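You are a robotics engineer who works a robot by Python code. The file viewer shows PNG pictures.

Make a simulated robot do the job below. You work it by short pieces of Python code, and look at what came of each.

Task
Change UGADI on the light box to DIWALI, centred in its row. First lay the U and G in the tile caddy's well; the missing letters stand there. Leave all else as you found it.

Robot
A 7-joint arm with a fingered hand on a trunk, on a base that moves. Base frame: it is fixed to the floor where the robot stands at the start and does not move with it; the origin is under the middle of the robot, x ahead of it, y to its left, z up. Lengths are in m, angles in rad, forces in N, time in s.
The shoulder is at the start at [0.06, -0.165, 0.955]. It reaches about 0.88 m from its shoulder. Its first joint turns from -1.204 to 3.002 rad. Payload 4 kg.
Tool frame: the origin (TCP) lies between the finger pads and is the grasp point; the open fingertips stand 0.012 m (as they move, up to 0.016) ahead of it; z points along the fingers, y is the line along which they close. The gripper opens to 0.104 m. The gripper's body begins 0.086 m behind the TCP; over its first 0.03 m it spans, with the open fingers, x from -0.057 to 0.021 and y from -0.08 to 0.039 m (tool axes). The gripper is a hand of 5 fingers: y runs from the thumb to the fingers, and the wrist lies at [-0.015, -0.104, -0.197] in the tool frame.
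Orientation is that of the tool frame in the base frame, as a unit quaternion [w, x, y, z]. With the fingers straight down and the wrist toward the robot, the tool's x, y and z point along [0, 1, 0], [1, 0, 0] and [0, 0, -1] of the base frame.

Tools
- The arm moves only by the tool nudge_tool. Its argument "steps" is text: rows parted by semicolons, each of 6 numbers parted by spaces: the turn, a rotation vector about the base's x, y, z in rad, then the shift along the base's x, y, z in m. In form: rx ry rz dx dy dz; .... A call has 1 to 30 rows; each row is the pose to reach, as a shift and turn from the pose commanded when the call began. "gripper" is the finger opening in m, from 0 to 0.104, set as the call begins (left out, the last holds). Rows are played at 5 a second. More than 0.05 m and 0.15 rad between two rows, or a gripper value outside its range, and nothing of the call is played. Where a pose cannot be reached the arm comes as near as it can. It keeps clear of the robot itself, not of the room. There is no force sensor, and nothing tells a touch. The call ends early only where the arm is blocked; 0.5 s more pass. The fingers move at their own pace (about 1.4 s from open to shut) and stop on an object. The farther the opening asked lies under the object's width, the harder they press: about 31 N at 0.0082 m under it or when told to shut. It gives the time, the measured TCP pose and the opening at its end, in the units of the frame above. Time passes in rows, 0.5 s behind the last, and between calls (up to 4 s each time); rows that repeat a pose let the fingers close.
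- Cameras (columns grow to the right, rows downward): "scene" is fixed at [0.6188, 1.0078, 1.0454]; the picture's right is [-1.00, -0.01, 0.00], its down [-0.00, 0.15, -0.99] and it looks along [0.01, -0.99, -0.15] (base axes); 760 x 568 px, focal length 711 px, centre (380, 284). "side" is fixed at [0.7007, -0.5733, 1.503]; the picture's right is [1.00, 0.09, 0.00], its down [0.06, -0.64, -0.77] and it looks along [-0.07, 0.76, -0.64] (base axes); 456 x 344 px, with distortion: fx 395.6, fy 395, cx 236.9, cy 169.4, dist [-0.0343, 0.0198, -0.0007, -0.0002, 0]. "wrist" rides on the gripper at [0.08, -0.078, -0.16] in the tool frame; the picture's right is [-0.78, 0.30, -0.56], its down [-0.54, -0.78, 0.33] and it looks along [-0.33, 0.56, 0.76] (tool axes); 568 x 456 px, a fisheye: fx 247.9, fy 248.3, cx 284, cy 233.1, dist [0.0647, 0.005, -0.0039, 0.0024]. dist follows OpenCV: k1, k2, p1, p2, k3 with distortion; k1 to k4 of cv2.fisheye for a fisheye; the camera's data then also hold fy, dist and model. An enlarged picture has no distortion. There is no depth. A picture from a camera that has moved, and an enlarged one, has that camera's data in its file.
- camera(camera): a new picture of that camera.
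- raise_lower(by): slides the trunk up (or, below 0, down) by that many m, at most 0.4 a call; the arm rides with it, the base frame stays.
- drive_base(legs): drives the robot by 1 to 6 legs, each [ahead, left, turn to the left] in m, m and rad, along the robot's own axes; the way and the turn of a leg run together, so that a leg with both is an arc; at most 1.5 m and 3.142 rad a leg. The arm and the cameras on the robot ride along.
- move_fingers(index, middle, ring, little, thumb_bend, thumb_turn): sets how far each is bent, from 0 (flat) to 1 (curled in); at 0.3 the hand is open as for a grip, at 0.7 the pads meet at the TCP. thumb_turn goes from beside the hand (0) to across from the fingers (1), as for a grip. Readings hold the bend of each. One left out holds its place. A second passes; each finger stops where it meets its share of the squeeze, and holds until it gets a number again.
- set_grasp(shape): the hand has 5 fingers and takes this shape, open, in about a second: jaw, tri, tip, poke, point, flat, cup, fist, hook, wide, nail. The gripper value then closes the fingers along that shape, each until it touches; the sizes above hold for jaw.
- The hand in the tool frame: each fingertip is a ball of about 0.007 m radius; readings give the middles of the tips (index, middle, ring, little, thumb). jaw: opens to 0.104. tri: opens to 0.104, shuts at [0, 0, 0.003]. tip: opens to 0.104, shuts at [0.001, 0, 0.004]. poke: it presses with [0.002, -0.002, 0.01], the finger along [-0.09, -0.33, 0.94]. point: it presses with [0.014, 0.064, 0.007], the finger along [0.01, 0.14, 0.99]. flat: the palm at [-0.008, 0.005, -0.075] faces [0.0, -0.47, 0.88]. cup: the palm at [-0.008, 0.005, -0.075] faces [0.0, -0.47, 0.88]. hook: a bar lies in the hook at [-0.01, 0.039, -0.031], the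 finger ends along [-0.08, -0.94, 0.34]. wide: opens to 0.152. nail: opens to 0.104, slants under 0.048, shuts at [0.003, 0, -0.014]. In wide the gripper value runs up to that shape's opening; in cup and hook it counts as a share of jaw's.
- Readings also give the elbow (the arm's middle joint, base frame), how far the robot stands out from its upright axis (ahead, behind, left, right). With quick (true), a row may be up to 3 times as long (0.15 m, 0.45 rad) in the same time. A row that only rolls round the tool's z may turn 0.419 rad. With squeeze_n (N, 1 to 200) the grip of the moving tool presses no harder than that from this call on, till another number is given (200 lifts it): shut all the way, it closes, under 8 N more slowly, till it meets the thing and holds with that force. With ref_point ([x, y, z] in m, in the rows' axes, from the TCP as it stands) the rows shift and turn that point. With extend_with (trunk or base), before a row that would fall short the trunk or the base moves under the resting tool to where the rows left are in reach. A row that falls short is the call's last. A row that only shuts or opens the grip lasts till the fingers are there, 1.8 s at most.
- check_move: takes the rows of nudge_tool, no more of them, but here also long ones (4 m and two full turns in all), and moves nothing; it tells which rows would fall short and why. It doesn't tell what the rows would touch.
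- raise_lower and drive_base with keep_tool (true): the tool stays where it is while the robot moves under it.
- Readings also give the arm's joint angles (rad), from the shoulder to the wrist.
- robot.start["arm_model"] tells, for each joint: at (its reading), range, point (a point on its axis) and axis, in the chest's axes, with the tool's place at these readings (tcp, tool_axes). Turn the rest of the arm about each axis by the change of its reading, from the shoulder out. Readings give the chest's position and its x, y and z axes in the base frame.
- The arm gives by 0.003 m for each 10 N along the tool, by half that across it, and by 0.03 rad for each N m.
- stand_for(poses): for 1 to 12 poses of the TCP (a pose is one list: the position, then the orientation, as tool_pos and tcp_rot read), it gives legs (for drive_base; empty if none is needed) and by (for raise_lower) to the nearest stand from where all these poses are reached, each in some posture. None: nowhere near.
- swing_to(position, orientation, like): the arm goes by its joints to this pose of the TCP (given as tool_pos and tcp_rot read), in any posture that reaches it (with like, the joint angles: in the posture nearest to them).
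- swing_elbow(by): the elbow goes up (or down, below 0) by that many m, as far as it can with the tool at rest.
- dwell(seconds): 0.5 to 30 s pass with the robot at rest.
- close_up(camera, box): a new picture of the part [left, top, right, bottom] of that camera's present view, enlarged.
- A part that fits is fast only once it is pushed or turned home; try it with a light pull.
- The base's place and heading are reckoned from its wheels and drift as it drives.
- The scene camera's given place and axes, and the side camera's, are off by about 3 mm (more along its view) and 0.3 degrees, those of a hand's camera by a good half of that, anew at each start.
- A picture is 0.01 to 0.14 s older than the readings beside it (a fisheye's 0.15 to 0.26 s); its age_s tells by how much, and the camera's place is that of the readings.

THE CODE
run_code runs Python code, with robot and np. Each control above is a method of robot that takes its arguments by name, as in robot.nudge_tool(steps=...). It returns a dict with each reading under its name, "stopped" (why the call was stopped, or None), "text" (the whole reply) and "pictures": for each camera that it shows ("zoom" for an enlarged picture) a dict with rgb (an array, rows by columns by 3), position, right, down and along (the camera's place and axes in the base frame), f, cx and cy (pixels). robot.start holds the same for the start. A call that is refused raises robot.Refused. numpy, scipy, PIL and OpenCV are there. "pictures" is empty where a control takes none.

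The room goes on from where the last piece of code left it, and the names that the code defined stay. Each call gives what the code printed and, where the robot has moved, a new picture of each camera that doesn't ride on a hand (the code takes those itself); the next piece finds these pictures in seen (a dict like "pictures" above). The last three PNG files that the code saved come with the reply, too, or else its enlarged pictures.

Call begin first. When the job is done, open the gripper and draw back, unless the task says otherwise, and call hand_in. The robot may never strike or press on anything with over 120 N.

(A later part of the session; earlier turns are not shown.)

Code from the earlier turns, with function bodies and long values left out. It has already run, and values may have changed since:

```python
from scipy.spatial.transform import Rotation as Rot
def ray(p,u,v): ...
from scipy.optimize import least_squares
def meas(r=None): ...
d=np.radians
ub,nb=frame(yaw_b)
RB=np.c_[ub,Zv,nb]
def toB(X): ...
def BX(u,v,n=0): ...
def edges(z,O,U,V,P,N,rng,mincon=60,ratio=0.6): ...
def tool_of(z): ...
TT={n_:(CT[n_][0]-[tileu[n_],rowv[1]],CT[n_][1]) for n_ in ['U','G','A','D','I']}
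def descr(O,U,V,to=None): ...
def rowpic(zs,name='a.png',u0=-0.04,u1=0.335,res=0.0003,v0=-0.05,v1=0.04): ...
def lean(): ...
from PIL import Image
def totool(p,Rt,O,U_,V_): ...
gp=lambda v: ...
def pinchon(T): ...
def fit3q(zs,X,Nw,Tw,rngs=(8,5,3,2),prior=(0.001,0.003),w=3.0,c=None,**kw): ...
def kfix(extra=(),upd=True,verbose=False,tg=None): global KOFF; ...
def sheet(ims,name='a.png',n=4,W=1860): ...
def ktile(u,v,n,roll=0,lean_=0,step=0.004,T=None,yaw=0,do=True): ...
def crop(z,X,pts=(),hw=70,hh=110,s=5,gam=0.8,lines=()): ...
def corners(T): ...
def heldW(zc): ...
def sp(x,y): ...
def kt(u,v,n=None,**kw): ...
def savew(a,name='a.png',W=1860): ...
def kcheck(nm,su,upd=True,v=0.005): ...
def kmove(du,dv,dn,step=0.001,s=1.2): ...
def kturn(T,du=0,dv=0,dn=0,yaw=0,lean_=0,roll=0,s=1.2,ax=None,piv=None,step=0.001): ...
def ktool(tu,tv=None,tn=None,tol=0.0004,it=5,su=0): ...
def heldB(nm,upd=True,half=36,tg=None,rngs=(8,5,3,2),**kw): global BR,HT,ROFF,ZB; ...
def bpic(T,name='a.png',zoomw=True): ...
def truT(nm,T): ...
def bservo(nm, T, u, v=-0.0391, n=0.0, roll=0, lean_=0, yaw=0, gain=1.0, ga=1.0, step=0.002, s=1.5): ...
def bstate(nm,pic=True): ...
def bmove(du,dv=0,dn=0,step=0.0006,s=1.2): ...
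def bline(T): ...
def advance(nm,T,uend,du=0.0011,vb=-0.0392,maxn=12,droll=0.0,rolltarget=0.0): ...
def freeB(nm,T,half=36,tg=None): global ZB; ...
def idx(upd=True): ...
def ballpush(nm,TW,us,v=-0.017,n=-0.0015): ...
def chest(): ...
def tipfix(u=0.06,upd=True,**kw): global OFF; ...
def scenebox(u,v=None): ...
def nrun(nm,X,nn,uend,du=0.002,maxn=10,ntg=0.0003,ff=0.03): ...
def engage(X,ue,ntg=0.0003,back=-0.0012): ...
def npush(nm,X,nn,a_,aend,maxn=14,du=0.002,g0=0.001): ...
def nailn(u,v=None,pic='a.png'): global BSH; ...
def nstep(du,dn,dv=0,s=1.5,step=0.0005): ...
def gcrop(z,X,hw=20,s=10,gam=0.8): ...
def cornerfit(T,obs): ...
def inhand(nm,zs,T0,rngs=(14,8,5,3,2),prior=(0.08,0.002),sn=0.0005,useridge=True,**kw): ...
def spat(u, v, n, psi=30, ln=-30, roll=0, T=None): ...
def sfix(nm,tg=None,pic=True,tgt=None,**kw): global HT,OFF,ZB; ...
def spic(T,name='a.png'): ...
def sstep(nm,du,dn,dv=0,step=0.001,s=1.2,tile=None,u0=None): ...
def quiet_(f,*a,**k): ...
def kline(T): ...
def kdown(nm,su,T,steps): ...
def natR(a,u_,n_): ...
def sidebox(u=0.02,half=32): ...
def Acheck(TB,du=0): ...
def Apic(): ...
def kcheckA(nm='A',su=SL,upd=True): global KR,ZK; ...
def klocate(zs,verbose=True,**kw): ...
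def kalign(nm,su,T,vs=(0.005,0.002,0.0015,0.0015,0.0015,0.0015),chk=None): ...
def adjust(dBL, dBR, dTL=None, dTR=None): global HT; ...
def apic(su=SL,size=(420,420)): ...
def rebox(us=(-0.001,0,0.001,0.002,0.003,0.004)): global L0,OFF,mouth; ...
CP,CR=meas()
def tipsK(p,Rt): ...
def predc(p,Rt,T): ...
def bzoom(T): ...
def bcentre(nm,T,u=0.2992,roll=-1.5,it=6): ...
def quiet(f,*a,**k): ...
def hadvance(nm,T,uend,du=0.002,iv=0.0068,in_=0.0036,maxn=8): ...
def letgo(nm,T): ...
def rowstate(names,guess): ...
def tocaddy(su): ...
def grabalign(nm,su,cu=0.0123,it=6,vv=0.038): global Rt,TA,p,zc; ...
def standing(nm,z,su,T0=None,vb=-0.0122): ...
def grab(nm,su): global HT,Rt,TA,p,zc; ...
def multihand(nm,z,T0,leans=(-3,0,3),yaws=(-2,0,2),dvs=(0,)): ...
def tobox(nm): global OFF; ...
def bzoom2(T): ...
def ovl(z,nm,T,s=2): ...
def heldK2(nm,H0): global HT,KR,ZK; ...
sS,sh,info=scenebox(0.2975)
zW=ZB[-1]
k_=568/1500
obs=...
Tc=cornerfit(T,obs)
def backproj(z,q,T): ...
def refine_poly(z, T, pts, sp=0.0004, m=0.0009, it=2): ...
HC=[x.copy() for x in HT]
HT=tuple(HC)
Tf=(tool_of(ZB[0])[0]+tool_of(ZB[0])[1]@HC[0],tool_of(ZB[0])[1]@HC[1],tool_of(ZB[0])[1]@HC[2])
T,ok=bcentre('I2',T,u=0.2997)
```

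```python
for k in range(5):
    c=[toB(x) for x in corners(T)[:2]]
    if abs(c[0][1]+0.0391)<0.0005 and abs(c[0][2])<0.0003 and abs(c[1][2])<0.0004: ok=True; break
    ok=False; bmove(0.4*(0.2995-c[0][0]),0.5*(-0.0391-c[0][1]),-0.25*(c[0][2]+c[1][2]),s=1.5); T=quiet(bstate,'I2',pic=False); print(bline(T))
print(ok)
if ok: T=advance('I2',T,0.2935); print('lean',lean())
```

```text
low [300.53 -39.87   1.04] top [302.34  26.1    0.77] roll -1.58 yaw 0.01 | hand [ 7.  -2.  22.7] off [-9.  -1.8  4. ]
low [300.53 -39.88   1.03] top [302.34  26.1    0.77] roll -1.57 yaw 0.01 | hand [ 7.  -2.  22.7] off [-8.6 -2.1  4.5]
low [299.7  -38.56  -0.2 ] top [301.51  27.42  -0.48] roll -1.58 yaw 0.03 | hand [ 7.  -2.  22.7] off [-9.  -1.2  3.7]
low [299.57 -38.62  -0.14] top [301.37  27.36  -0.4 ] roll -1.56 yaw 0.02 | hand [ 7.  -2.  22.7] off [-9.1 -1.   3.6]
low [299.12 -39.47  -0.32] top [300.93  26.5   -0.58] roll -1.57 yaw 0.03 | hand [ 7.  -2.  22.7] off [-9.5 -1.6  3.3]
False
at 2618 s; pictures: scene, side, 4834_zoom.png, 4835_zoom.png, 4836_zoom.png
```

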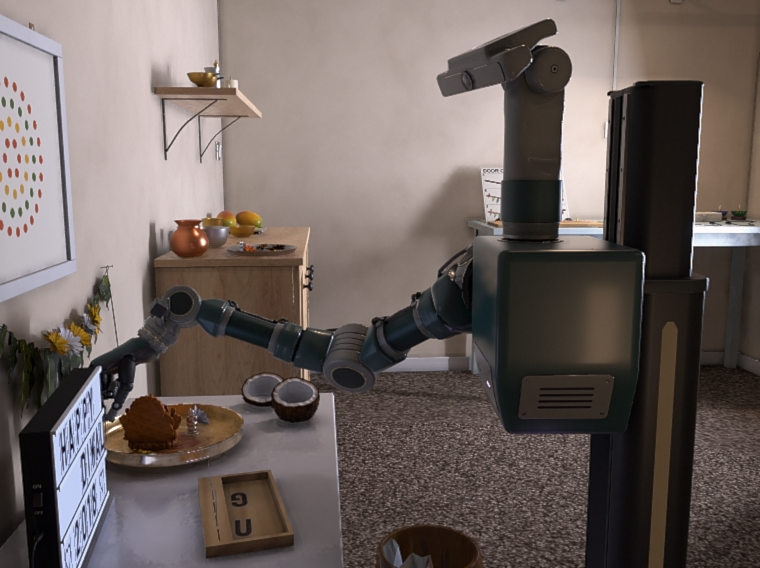

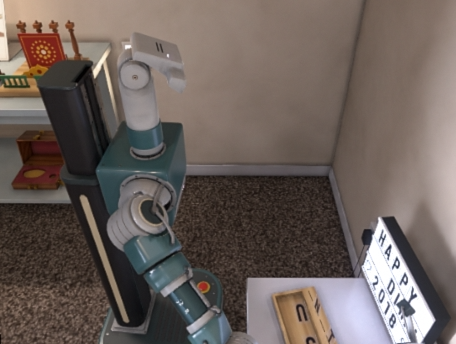

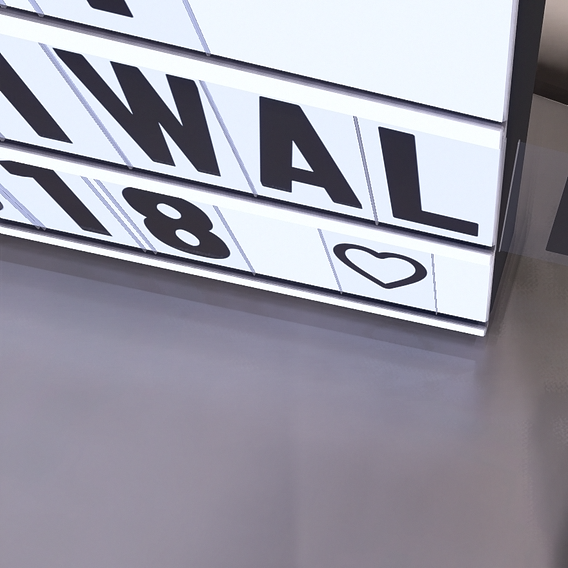

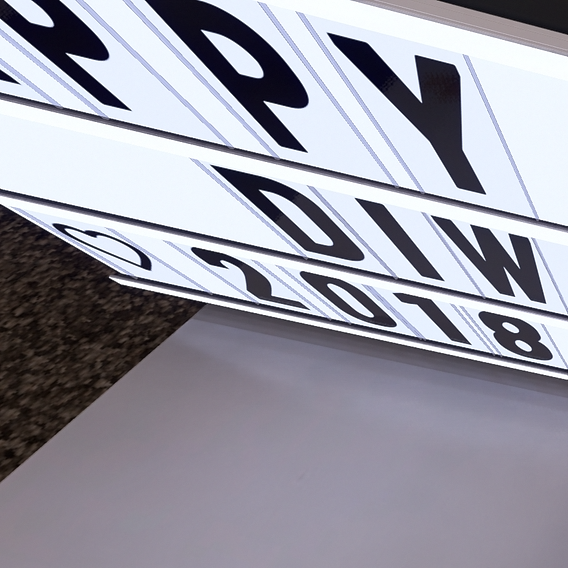

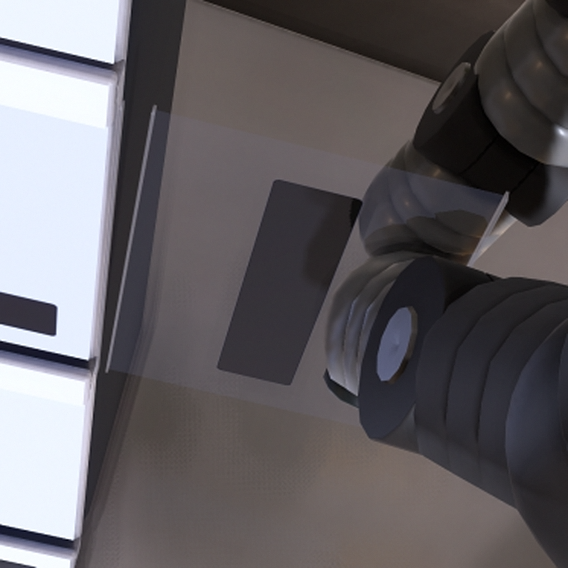

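```python
T=advance('I2',T,0.2935); print('lean',lean())
```

```text
0 low [297.92 -39.14   0.66] top [299.73  26.84   0.39] roll -1.57 yaw 0.04 | hand [ 7.  -2.  22.7] off [-9.6 -1.5  4. ]
1 low [297.73 -39.16   0.11] top [299.22  26.82  -0.62] roll -1.29 yaw -0.42 | hand [ 7.  -1.8 22.7] off [-8.9 -1.4  3.2]
2 low [297.76 -39.18   0.09] top [299.2   26.8   -0.61] roll -1.25 yaw -0.42 | hand [ 6.9 -1.8 22.7] off [-7.8 -1.4  3.1]
STOP: in-hand change [0.0005 0.0001] stall 2
lean -0.06
at 2624 s; pictures: scene, side, a.png
```

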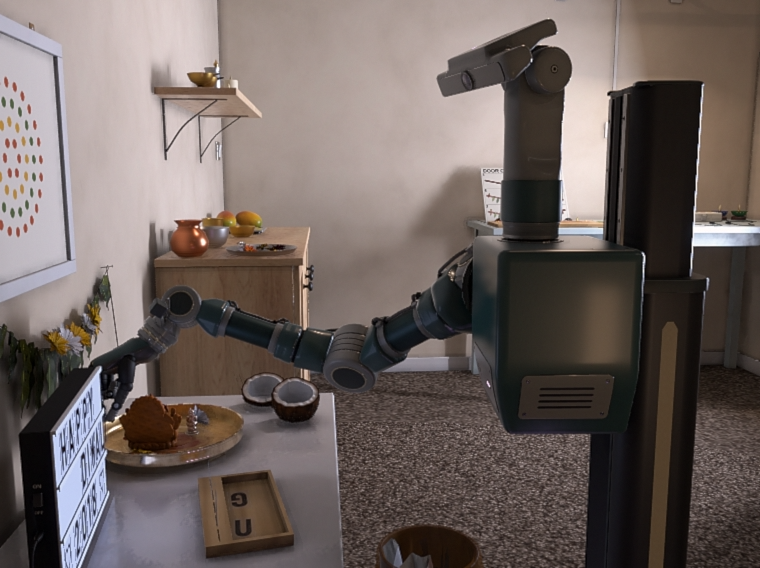

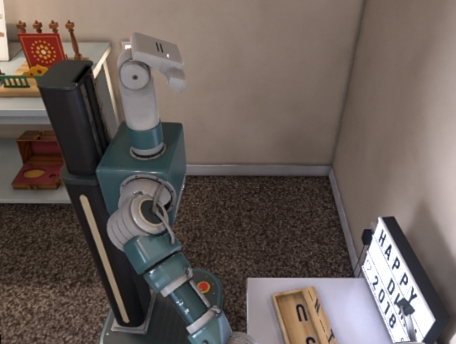

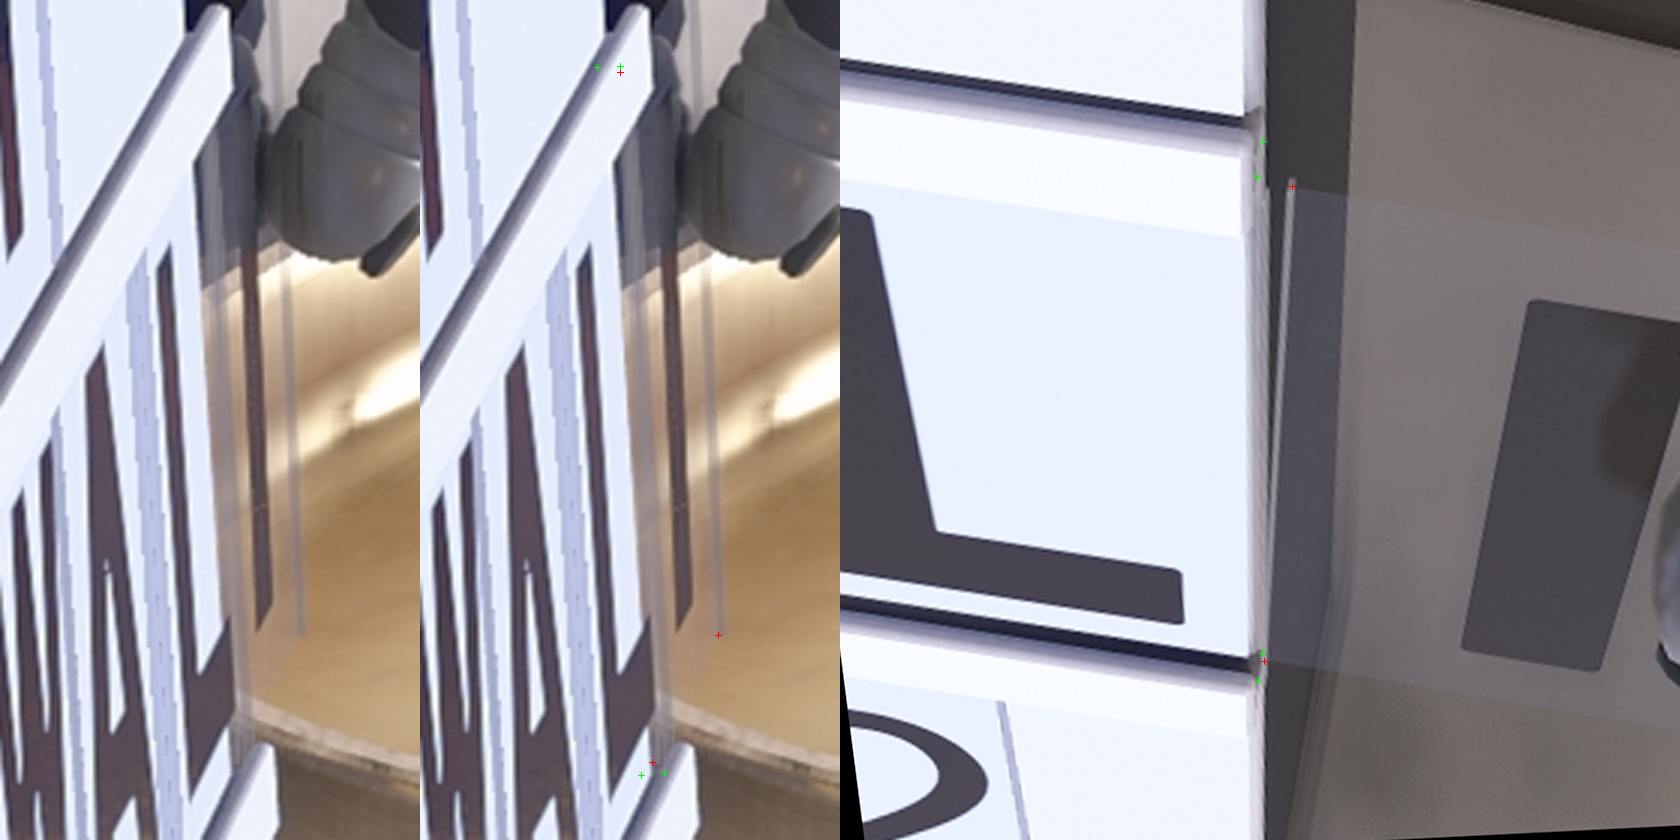

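```python
print('read-cmd',((meas()[0]-CP)@RB*1e3).round(2))
p,Rt=tool_of(ZB[0]); print('fit-read',((p-meas()[0])@RB*1e3).round(2))
z=sidebox(0.1); bzoom(T)
```

```text
read-cmd [ 0.78 -1.2   0.52]
fit-read [-8.6  -0.16  2.6 ]
  side: box shift [-0.7  -1.08  0.78] 3248 3317
scene shift [ 1.69 -0.49 -0.11] 989 989
at 2624 s; pictures: a.png
```

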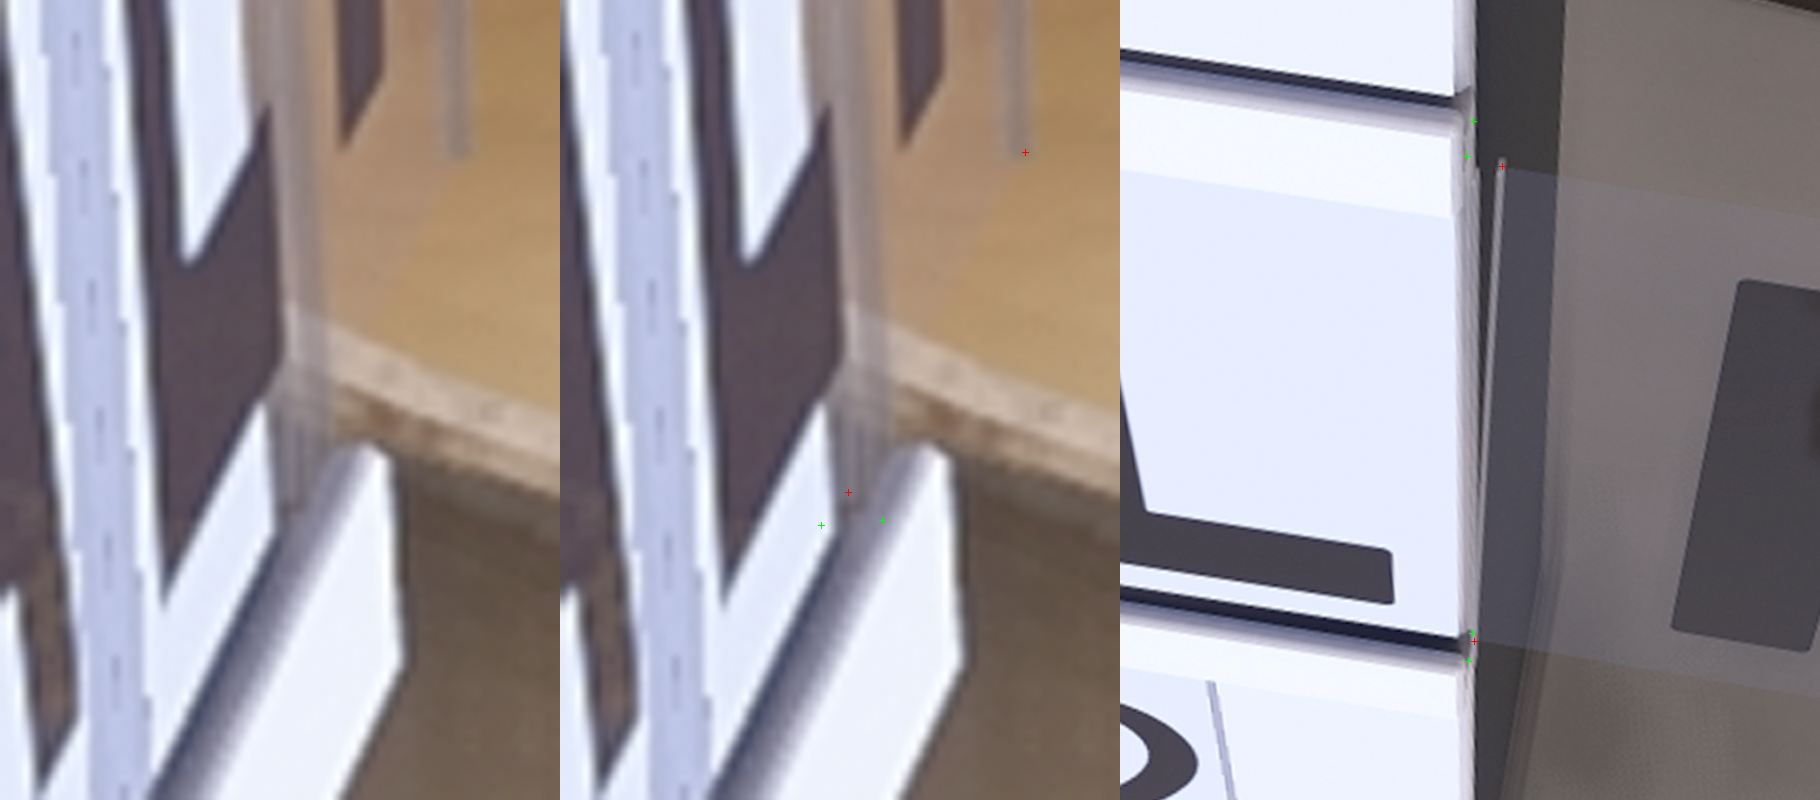

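```python
bmove(0.0035,0,0.0003,s=1.5); T=quiet(bstate,'I2',pic=False); print(bline(T))
us,zs=rowstate('DIWAL',[0.144,0.178,0.212,0.2465,0.281]); bzoom(T)
```

```text
low [298.98 -39.12   1.04] top [300.75  26.86   0.68] roll -1.53 yaw -0.03 | hand [ 7.  -2.  22.7] off [-9.9 -1.3  4.2]
   D c [144.09  -6.04  -0.32] roll 0.06 yaw -0.08 lean -0.02 480 480
   I c [177.7   -6.98   0.16] roll -0.06 yaw 0.33 lean 0.02 255 255
   W c [212.21  -7.08   0.32] roll 0.35 yaw 0.11 lean -0.13 321 321
   A c [246.62  -6.58  -0.13] roll -0.08 yaw -0.57 lean -0.03 346 346
   L c [280.55  -8.5   -0.35] roll 0.15 yaw -0.18 lean 0.29 229 229
scene shift [ 1.69 -0.49 -0.11] 989 989
at 2627 s; pictures: scene, side, a.png
```

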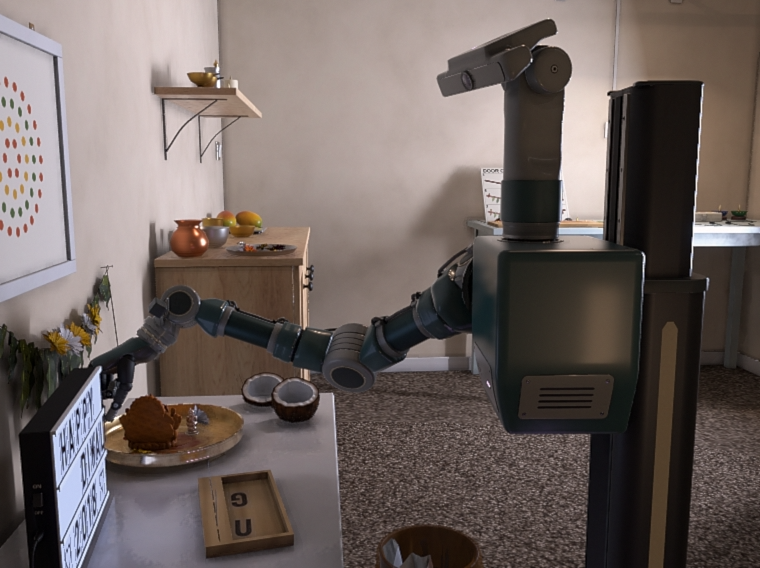

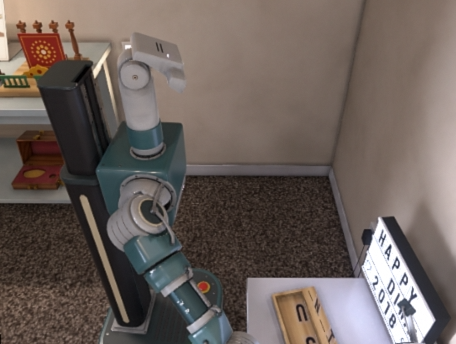

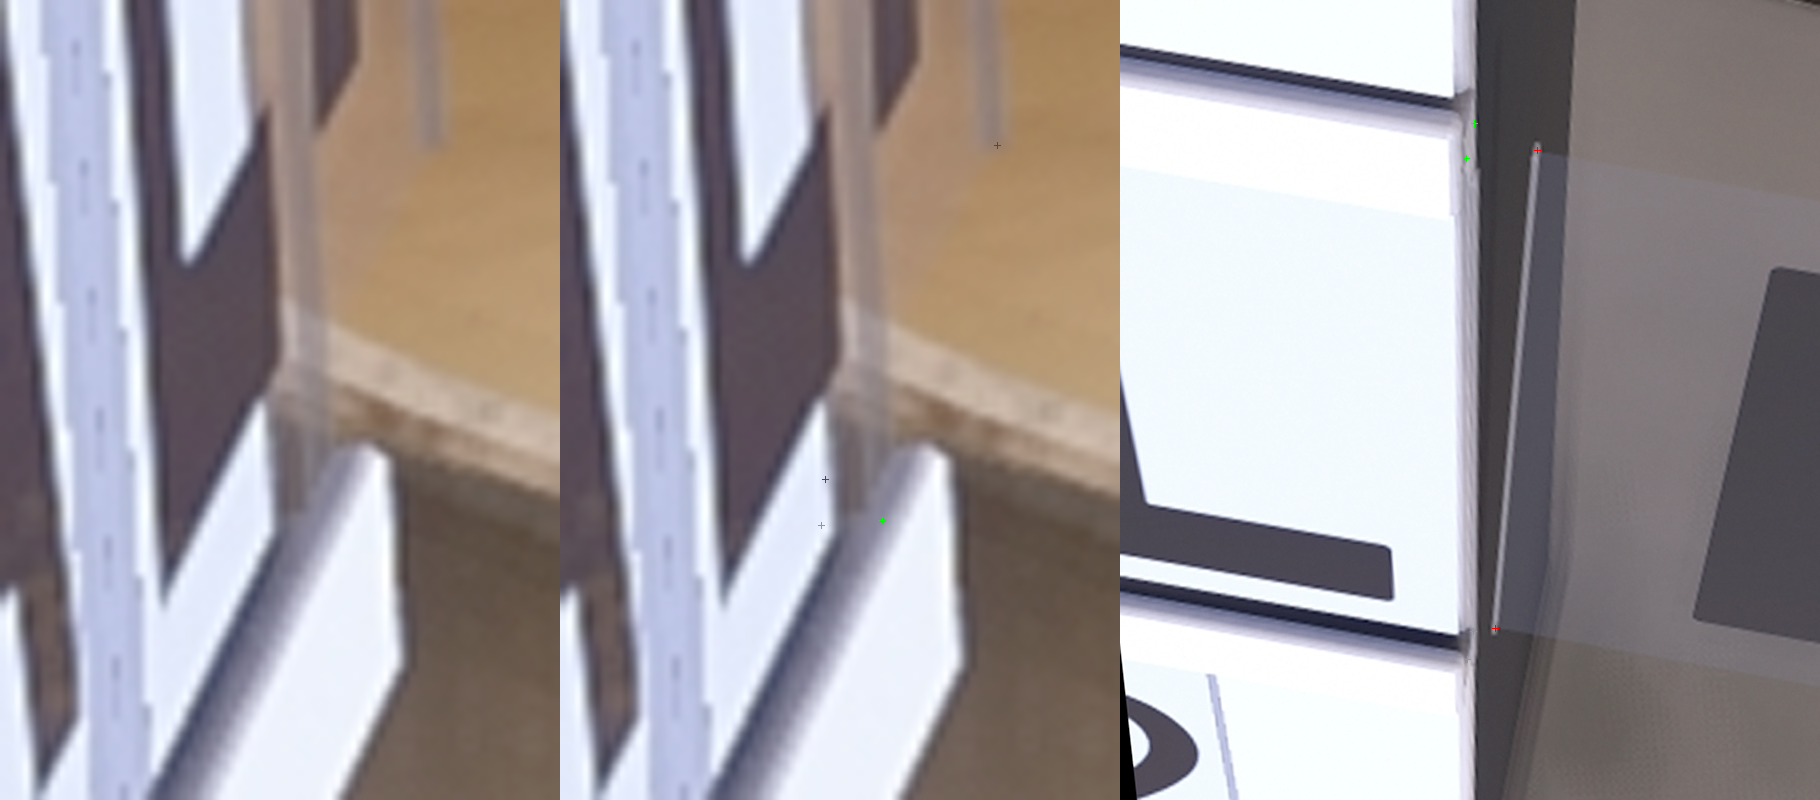

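```python
def enter(nm,T,uend,nt=-0.0005,vb=-0.0392,du=0.001,maxn=14,win=(-0.00095,-0.00015)):
    H0=[x.copy() for x in HT]
    for k in range(maxn):
        cs=[toB(c) for c in corners(T)[:2]]; c=cs[0]
        if c[0]<=uend+0.0003: break
        good=win[0]<c[2]<win[1] and abs(c[1]-vb)<0.0007
        st=du if (good or c[0]<0.2968) else (0.0 if c[0]>0.2986 else -0.0005)
        if c[0]>0.2997: st=min(du,c[0]-0.2992)
        bmove(-st,np.clip(0.4*(vb-c[1]),-0.0004,0.0004),np.clip(0.4*(nt-c[2]),-0.0005,0.0005),step=0.0008)
        T=quiet(bstate,nm,pic=False); print(k,'st %.1f'%(st*1e3),bline(T))
        ch=np.linalg.norm(corners(HT)[0]-corners(H0)[0]),np.linalg.norm(corners(HT)[1]-corners(H0)[1])
        if max(ch)>0.0011: print('STOP: in-hand change',np.round(ch,4)); break
    bzoom(T); return T
T=enter('I2',T,0.2962)
```

```text
0 st 0.0 low [298.34 -38.97   0.59] top [300.1   27.     0.23] roll -1.53 yaw -0.03 | hand [ 7.  -2.  22.7] off [-10.5  -1.2   4.2]
1 st -0.5 low [299.06 -38.99   0.33] top [300.81  26.99  -0.01] roll -1.52 yaw -0.02 | hand [ 7.  -2.  22.7] off [-10.3  -1.1   4.4]
2 st 0.0 low [299.82 -38.91  -0.  ] top [301.58  27.07  -0.35] roll -1.52 yaw -0.04 | hand [ 7.  -2.  22.7] off [-9.6 -0.9  4.4]
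3 st 0.6 low [298.32 -38.81  -0.85] top [300.08  27.16  -1.21] roll -1.52 yaw -0.01 | hand [ 7.  -2.  22.7] off [-10.4  -0.7   3.8]
4 st 1.0 low [298.15 -39.97  -0.89] top [299.57  26.01  -1.23] roll -1.24 yaw 0.00 | hand [ 6.9 -2.  22.7] off [-9.8 -1.6  3.6]
5 st -0.5 low [298.94 -38.76  -0.19] top [300.69  27.21  -0.55] roll -1.52 yaw -0.03 | hand [ 7.  -2.  22.7] off [-9.3 -0.8  4.1]
6 st 1.0 low [298.49 -38.69  -1.28] top [300.24  27.28  -1.63] roll -1.51 yaw -0.02 | hand [ 7.  -2.  22.7] off [-8.8 -0.6  3.1]
7 st -0.5 low [298.4  -39.64  -0.37] top [300.15  26.34  -0.73] roll -1.52 yaw -0.02 | hand [ 7.  -2.  22.7] off [-9.4 -1.3  3.7]
8 st 1.0 low [298.16 -39.72  -0.6 ] top [298.26  26.27  -0.98] roll -0.09 yaw 0.27 | hand [ 6.8 -2.2 22.3] off [-9.7 -1.4  3.9]
STOP: in-hand change [0.0012 0.0006]
scene shift [ 1.69 -0.49 -0.11] 989 989
at 2643 s; pictures: scene, side, a.png
```

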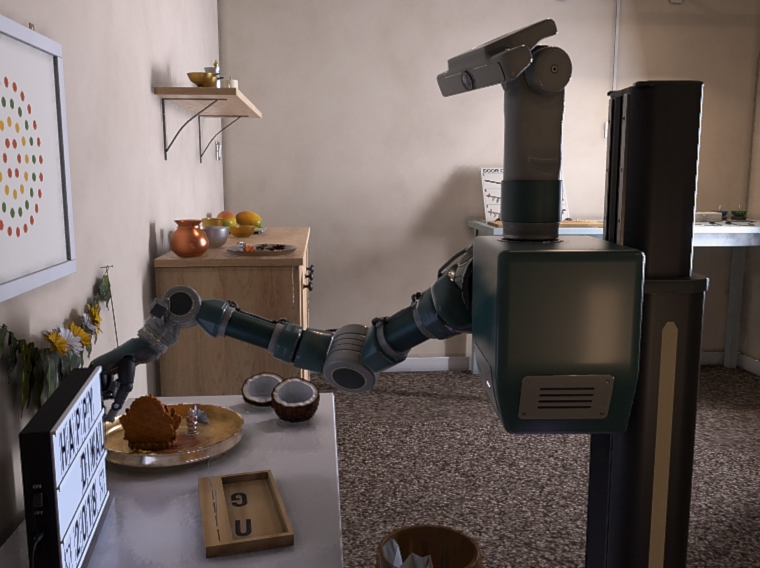

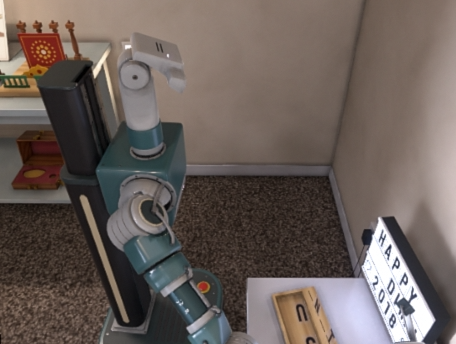

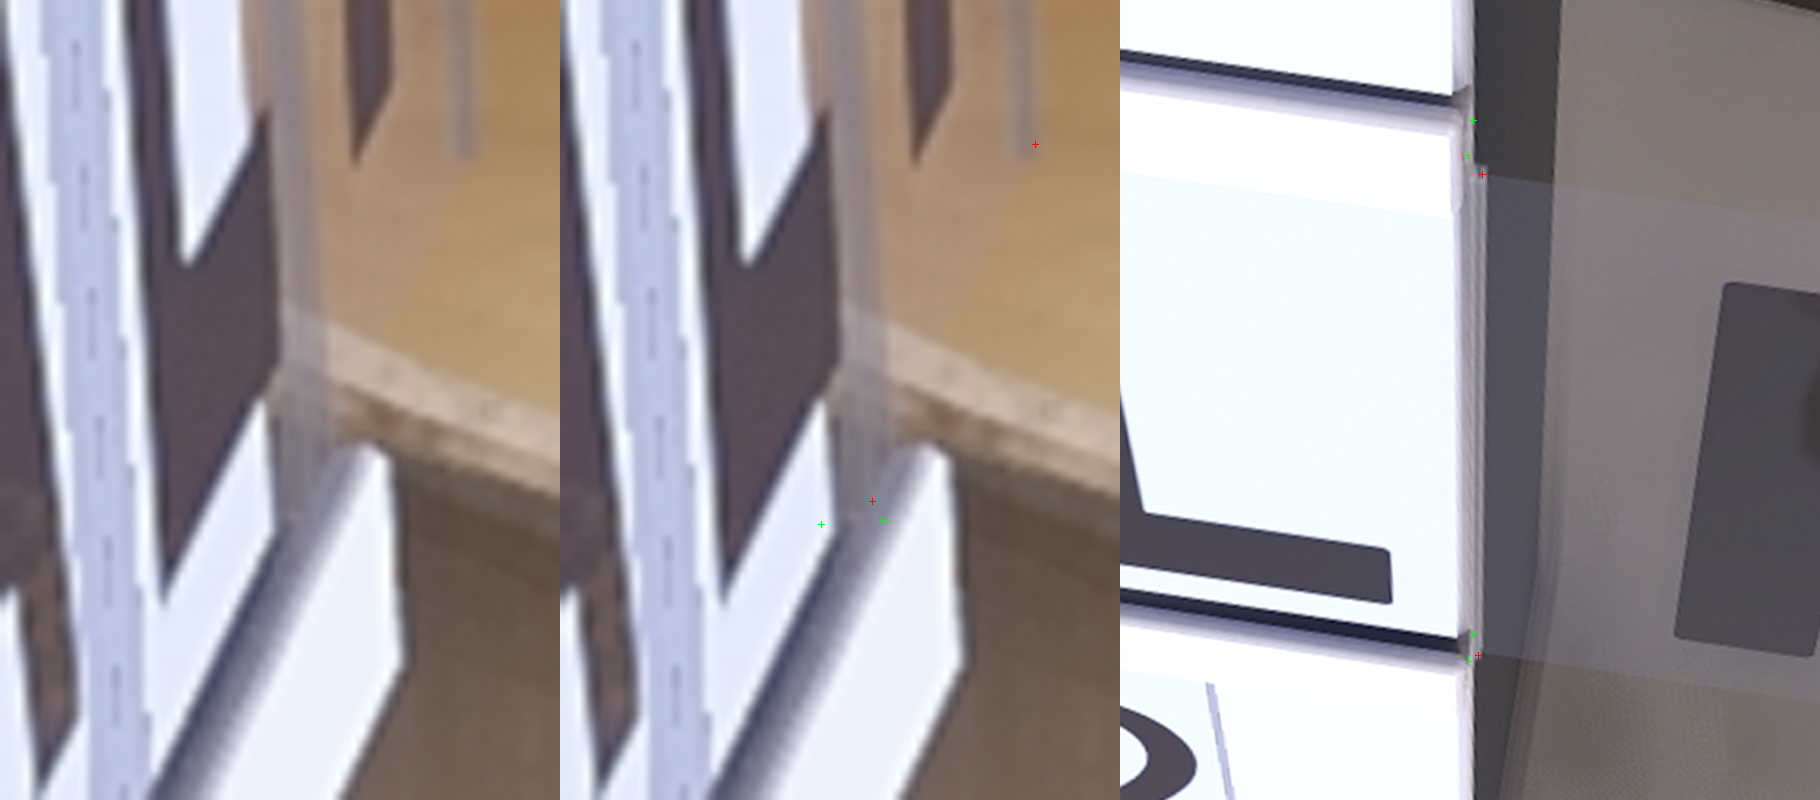

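```python
bmove(0.003,0.0005,0,s=1.2); T=quiet(bstate,'I2',pic=False); print(bline(T))
kturn(T,0,0,0,lean_=0.35,ax=(ub,nb),piv=corners(HT)[0],s=1.2); T=quiet(bstate,'I2',pic=False); print(bline(T)); bzoom2(T)
```

```text
low [300.48 -39.44  -0.38] top [302.21  26.54  -0.74] roll -1.51 yaw 0.01 | hand [ 7.  -2.  22.7] off [-9.3 -1.7  3.8]
low [300.18 -39.69  -1.22] top [301.82  26.29  -1.15] roll -1.42 yaw 0.00 | hand [ 7.  -2.  22.7] off [-9.7 -2.   2.9]
at 2647 s; pictures: scene, side, a.png
```

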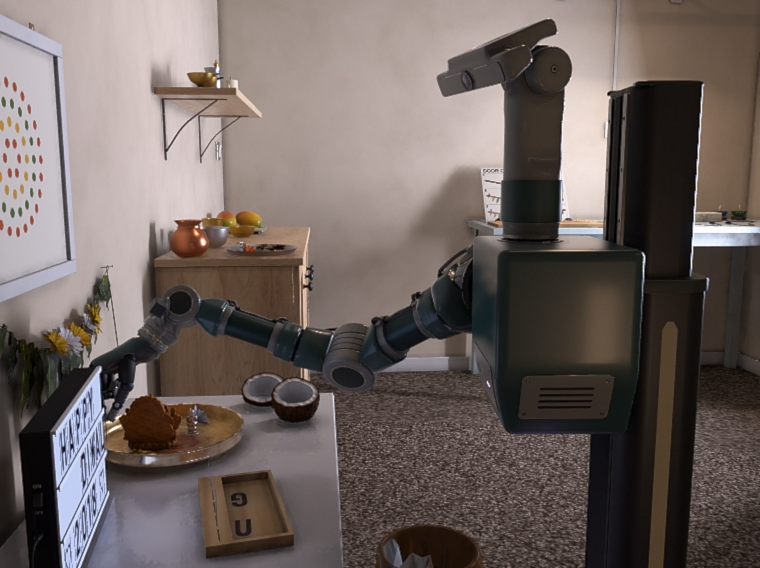

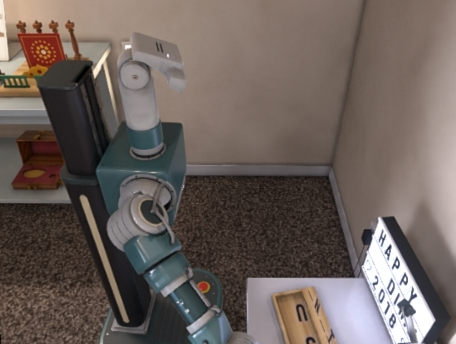

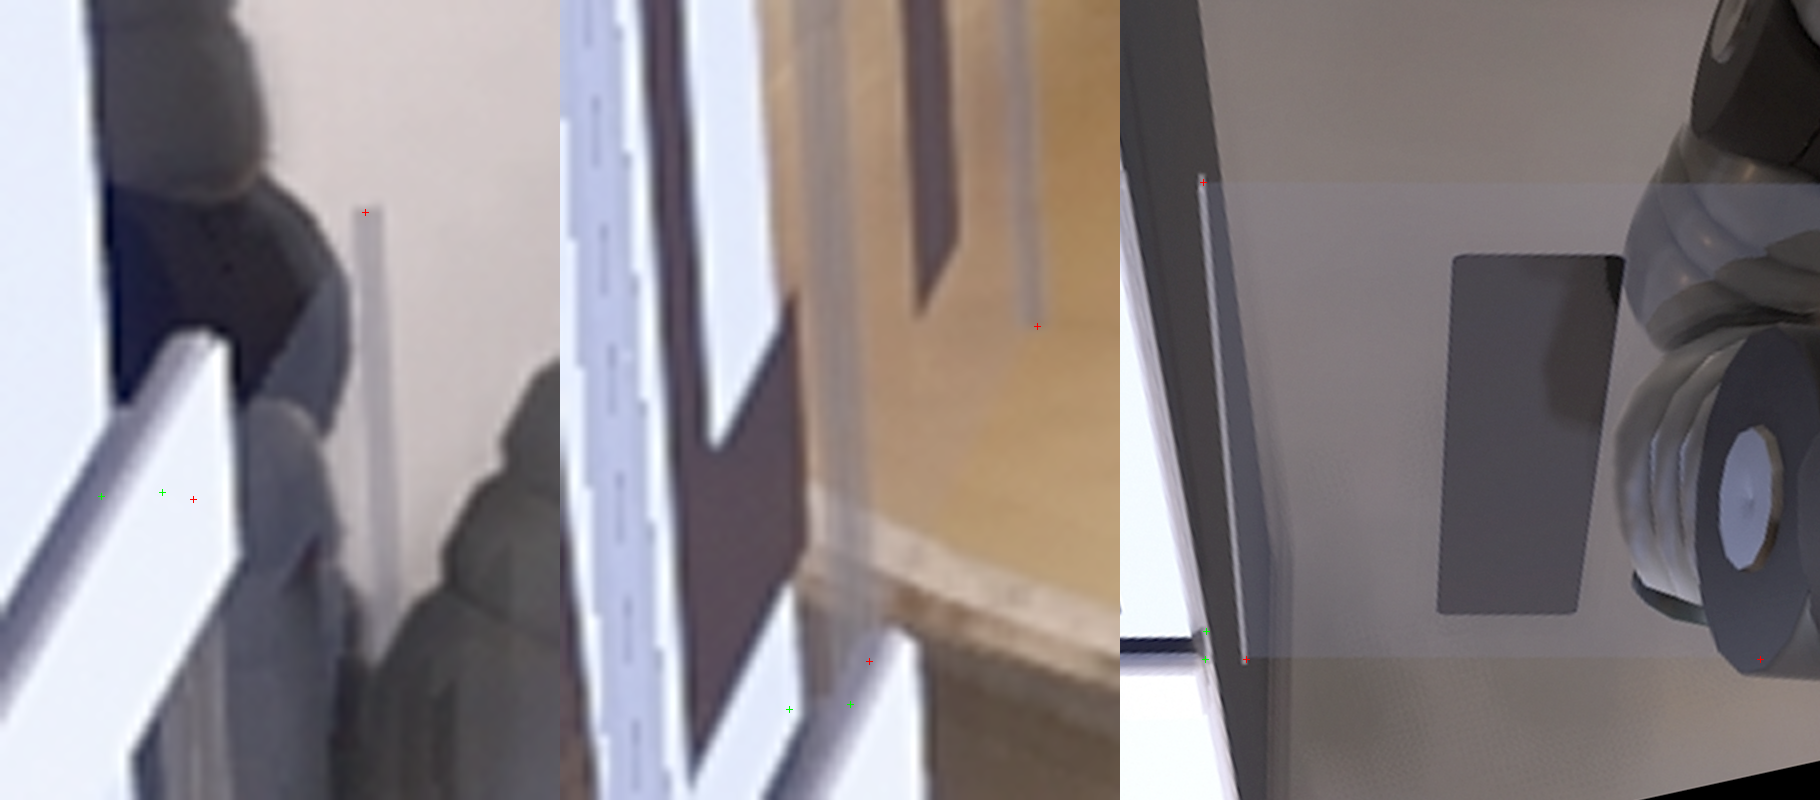

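```python
HF=[x.copy() for x in HT]
def enter2(nm,T,uend,nt=-0.00038,vb=-0.0388,du=0.001,maxn=16,win=(-0.0007,-0.00005),dv=0.00055):
    back=False
    for k in range(maxn):
        cs=[toB(c) for c in corners(T)[:2]]; c=cs[0]
        if c[0]<=uend+0.0003: break
        good=win[0]<c[2]<win[1] and abs(c[1]-vb)<dv
        st=du if (good or c[0]<0.2972) else (0.0 if c[0]>0.2986 else -0.0005)
        if c[0]>0.2997: st=min(du,c[0]-0.2990)
        if back: st=-0.0015
        g=0.15 if good else 0.4
        bmove(-st,np.clip(g*(vb-c[1]),-0.0004,0.0004),np.clip(g*(nt-c[2]),-0.0005,0.0005),step=0.0008)
        T=quiet(bstate,nm,pic=False); flex=(corners(HT)[0]-corners(HF)[0])@HF[1]; print(k,'st %.1f flex %.2f'%(st*1e3,flex*1e3),bline(T))
        back=flex>0.0005 and toB(corners(T)[0])[0]>0.2974
        if flex>0.0016: print('STOP'); break
    bzoom(T); return T
T=enter2('I2',T,0.2962)
```

```text
0 st 1.0 flex 0.00 low [298.92 -39.63  -1.11] top [300.56  26.35  -1.05] roll -1.42 yaw -0.01 | hand [ 7.  -2.  22.7] off [-9.9 -2.3  2.7]
1 st 0.0 flex 0.00 low [298.83 -39.58  -0.22] top [300.47  26.39  -0.16] roll -1.43 yaw -0.01 | hand [ 7.  -2.  22.7] off [-10.   -2.5   3.3]
2 st 0.0 flex 0.00 low [299.51 -38.56  -0.48] top [301.14  27.42  -0.41] roll -1.41 yaw -0.02 | hand [ 7.  -2.  22.7] off [-9.3 -1.8  3.1]
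3 st 1.0 flex 0.00 low [298.26 -38.52  -0.38] top [299.89  27.46  -0.32] roll -1.42 yaw -0.02 | hand [ 7.  -2.  22.7] off [-9.6 -1.8  3.2]
4 st 1.0 flex 1.15 low [298.12 -38.66  -0.56] top [298.12  27.34  -0.55] roll -0.00 yaw 0.27 | hand [ 6.7 -2.2 22.3] off [-9.9 -1.7  3.3]
5 st -1.5 flex 0.02 low [298.7  -38.43  -0.7 ] top [300.31  27.55  -0.64] roll -1.40 yaw -0.04 | hand [ 7.  -2.  22.7] off [-9.7 -1.6  2.9]
6 st 1.0 flex 0.01 low [298.65 -38.46  -0.69] top [300.27  27.52  -0.64] roll -1.41 yaw -0.00 | hand [ 7.  -2.  22.7] off [-8.7 -1.6  2.8]
7 st 1.0 flex 0.19 low [297.05 -38.06  -0.35] top [298.39  27.93  -0.22] roll -1.16 yaw -0.96 | hand [ 7.1 -1.9 22.4] off [-9.5 -1.4  2.8]
8 st 1.0 flex -0.30 low [296.23 -38.52  -0.4 ] top [298.27  27.45  -0.31] roll -1.77 yaw -1.12 | hand [ 7.3 -1.9 22.1] off [-8.8 -2.1  2.8]
scene shift [ 1.7  -0.5  -0.11] 990 990
at 2663 s; pictures: scene, side, a.png
```

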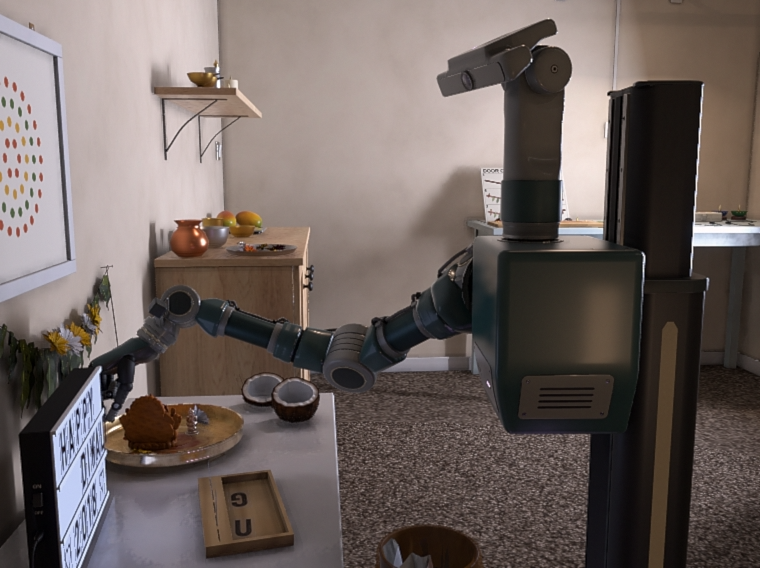

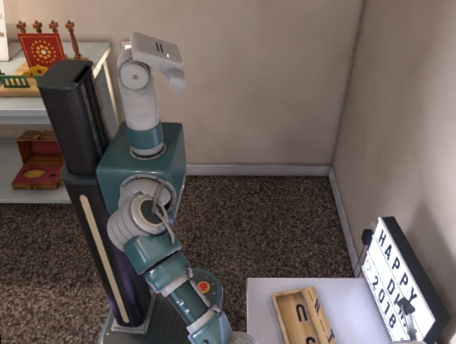

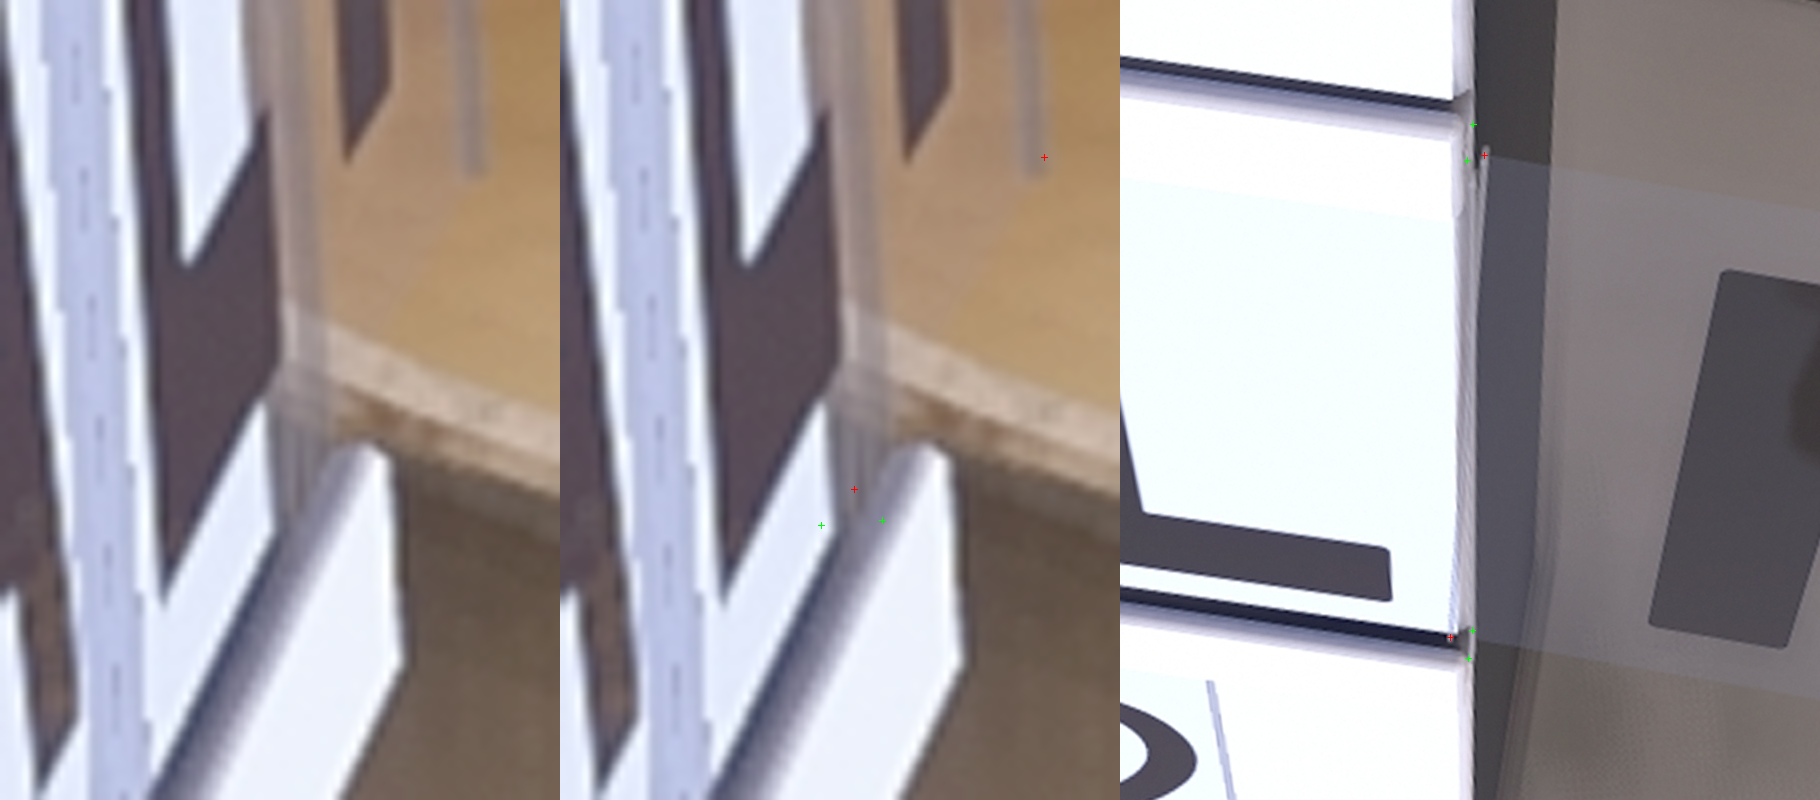

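```python
us,zs=rowstate('DIWAL',[0.144,0.178,0.212,0.2465,0.281])
a=rowpic(zs,name=None,u0=0.115,u1=0.32,res=0.00012)
sS,sh,info=scenebox(0.2975)
b=crop(sS,BX(0.23,-0.006,0),hw=210,hh=150,s=4,gam=1.3)
print(a.shape,b.shape); Image.fromarray(a).save('a.png'); Image.fromarray(b).save('b.png')
```

```text
D c [144.03  -5.98  -0.37] roll 0.06 yaw -0.09 lean -0.03 490 490
   I c [177.6   -6.99   0.15] roll -0.01 yaw 0.51 lean 0.04 248 248
   W c [212.18  -6.98   0.26] roll 0.33 yaw 0.13 lean -0.17 302 302
   A c [246.49  -6.66  -0.09] roll -0.07 yaw -0.55 lean -0.03 332 332
   L c [280.45  -8.52  -0.32] roll 0.15 yaw -0.18 lean 0.28 229 229
(750, 1709, 3) (1200, 1680, 3)
at 2663 s; pictures: a.png, b.png
```

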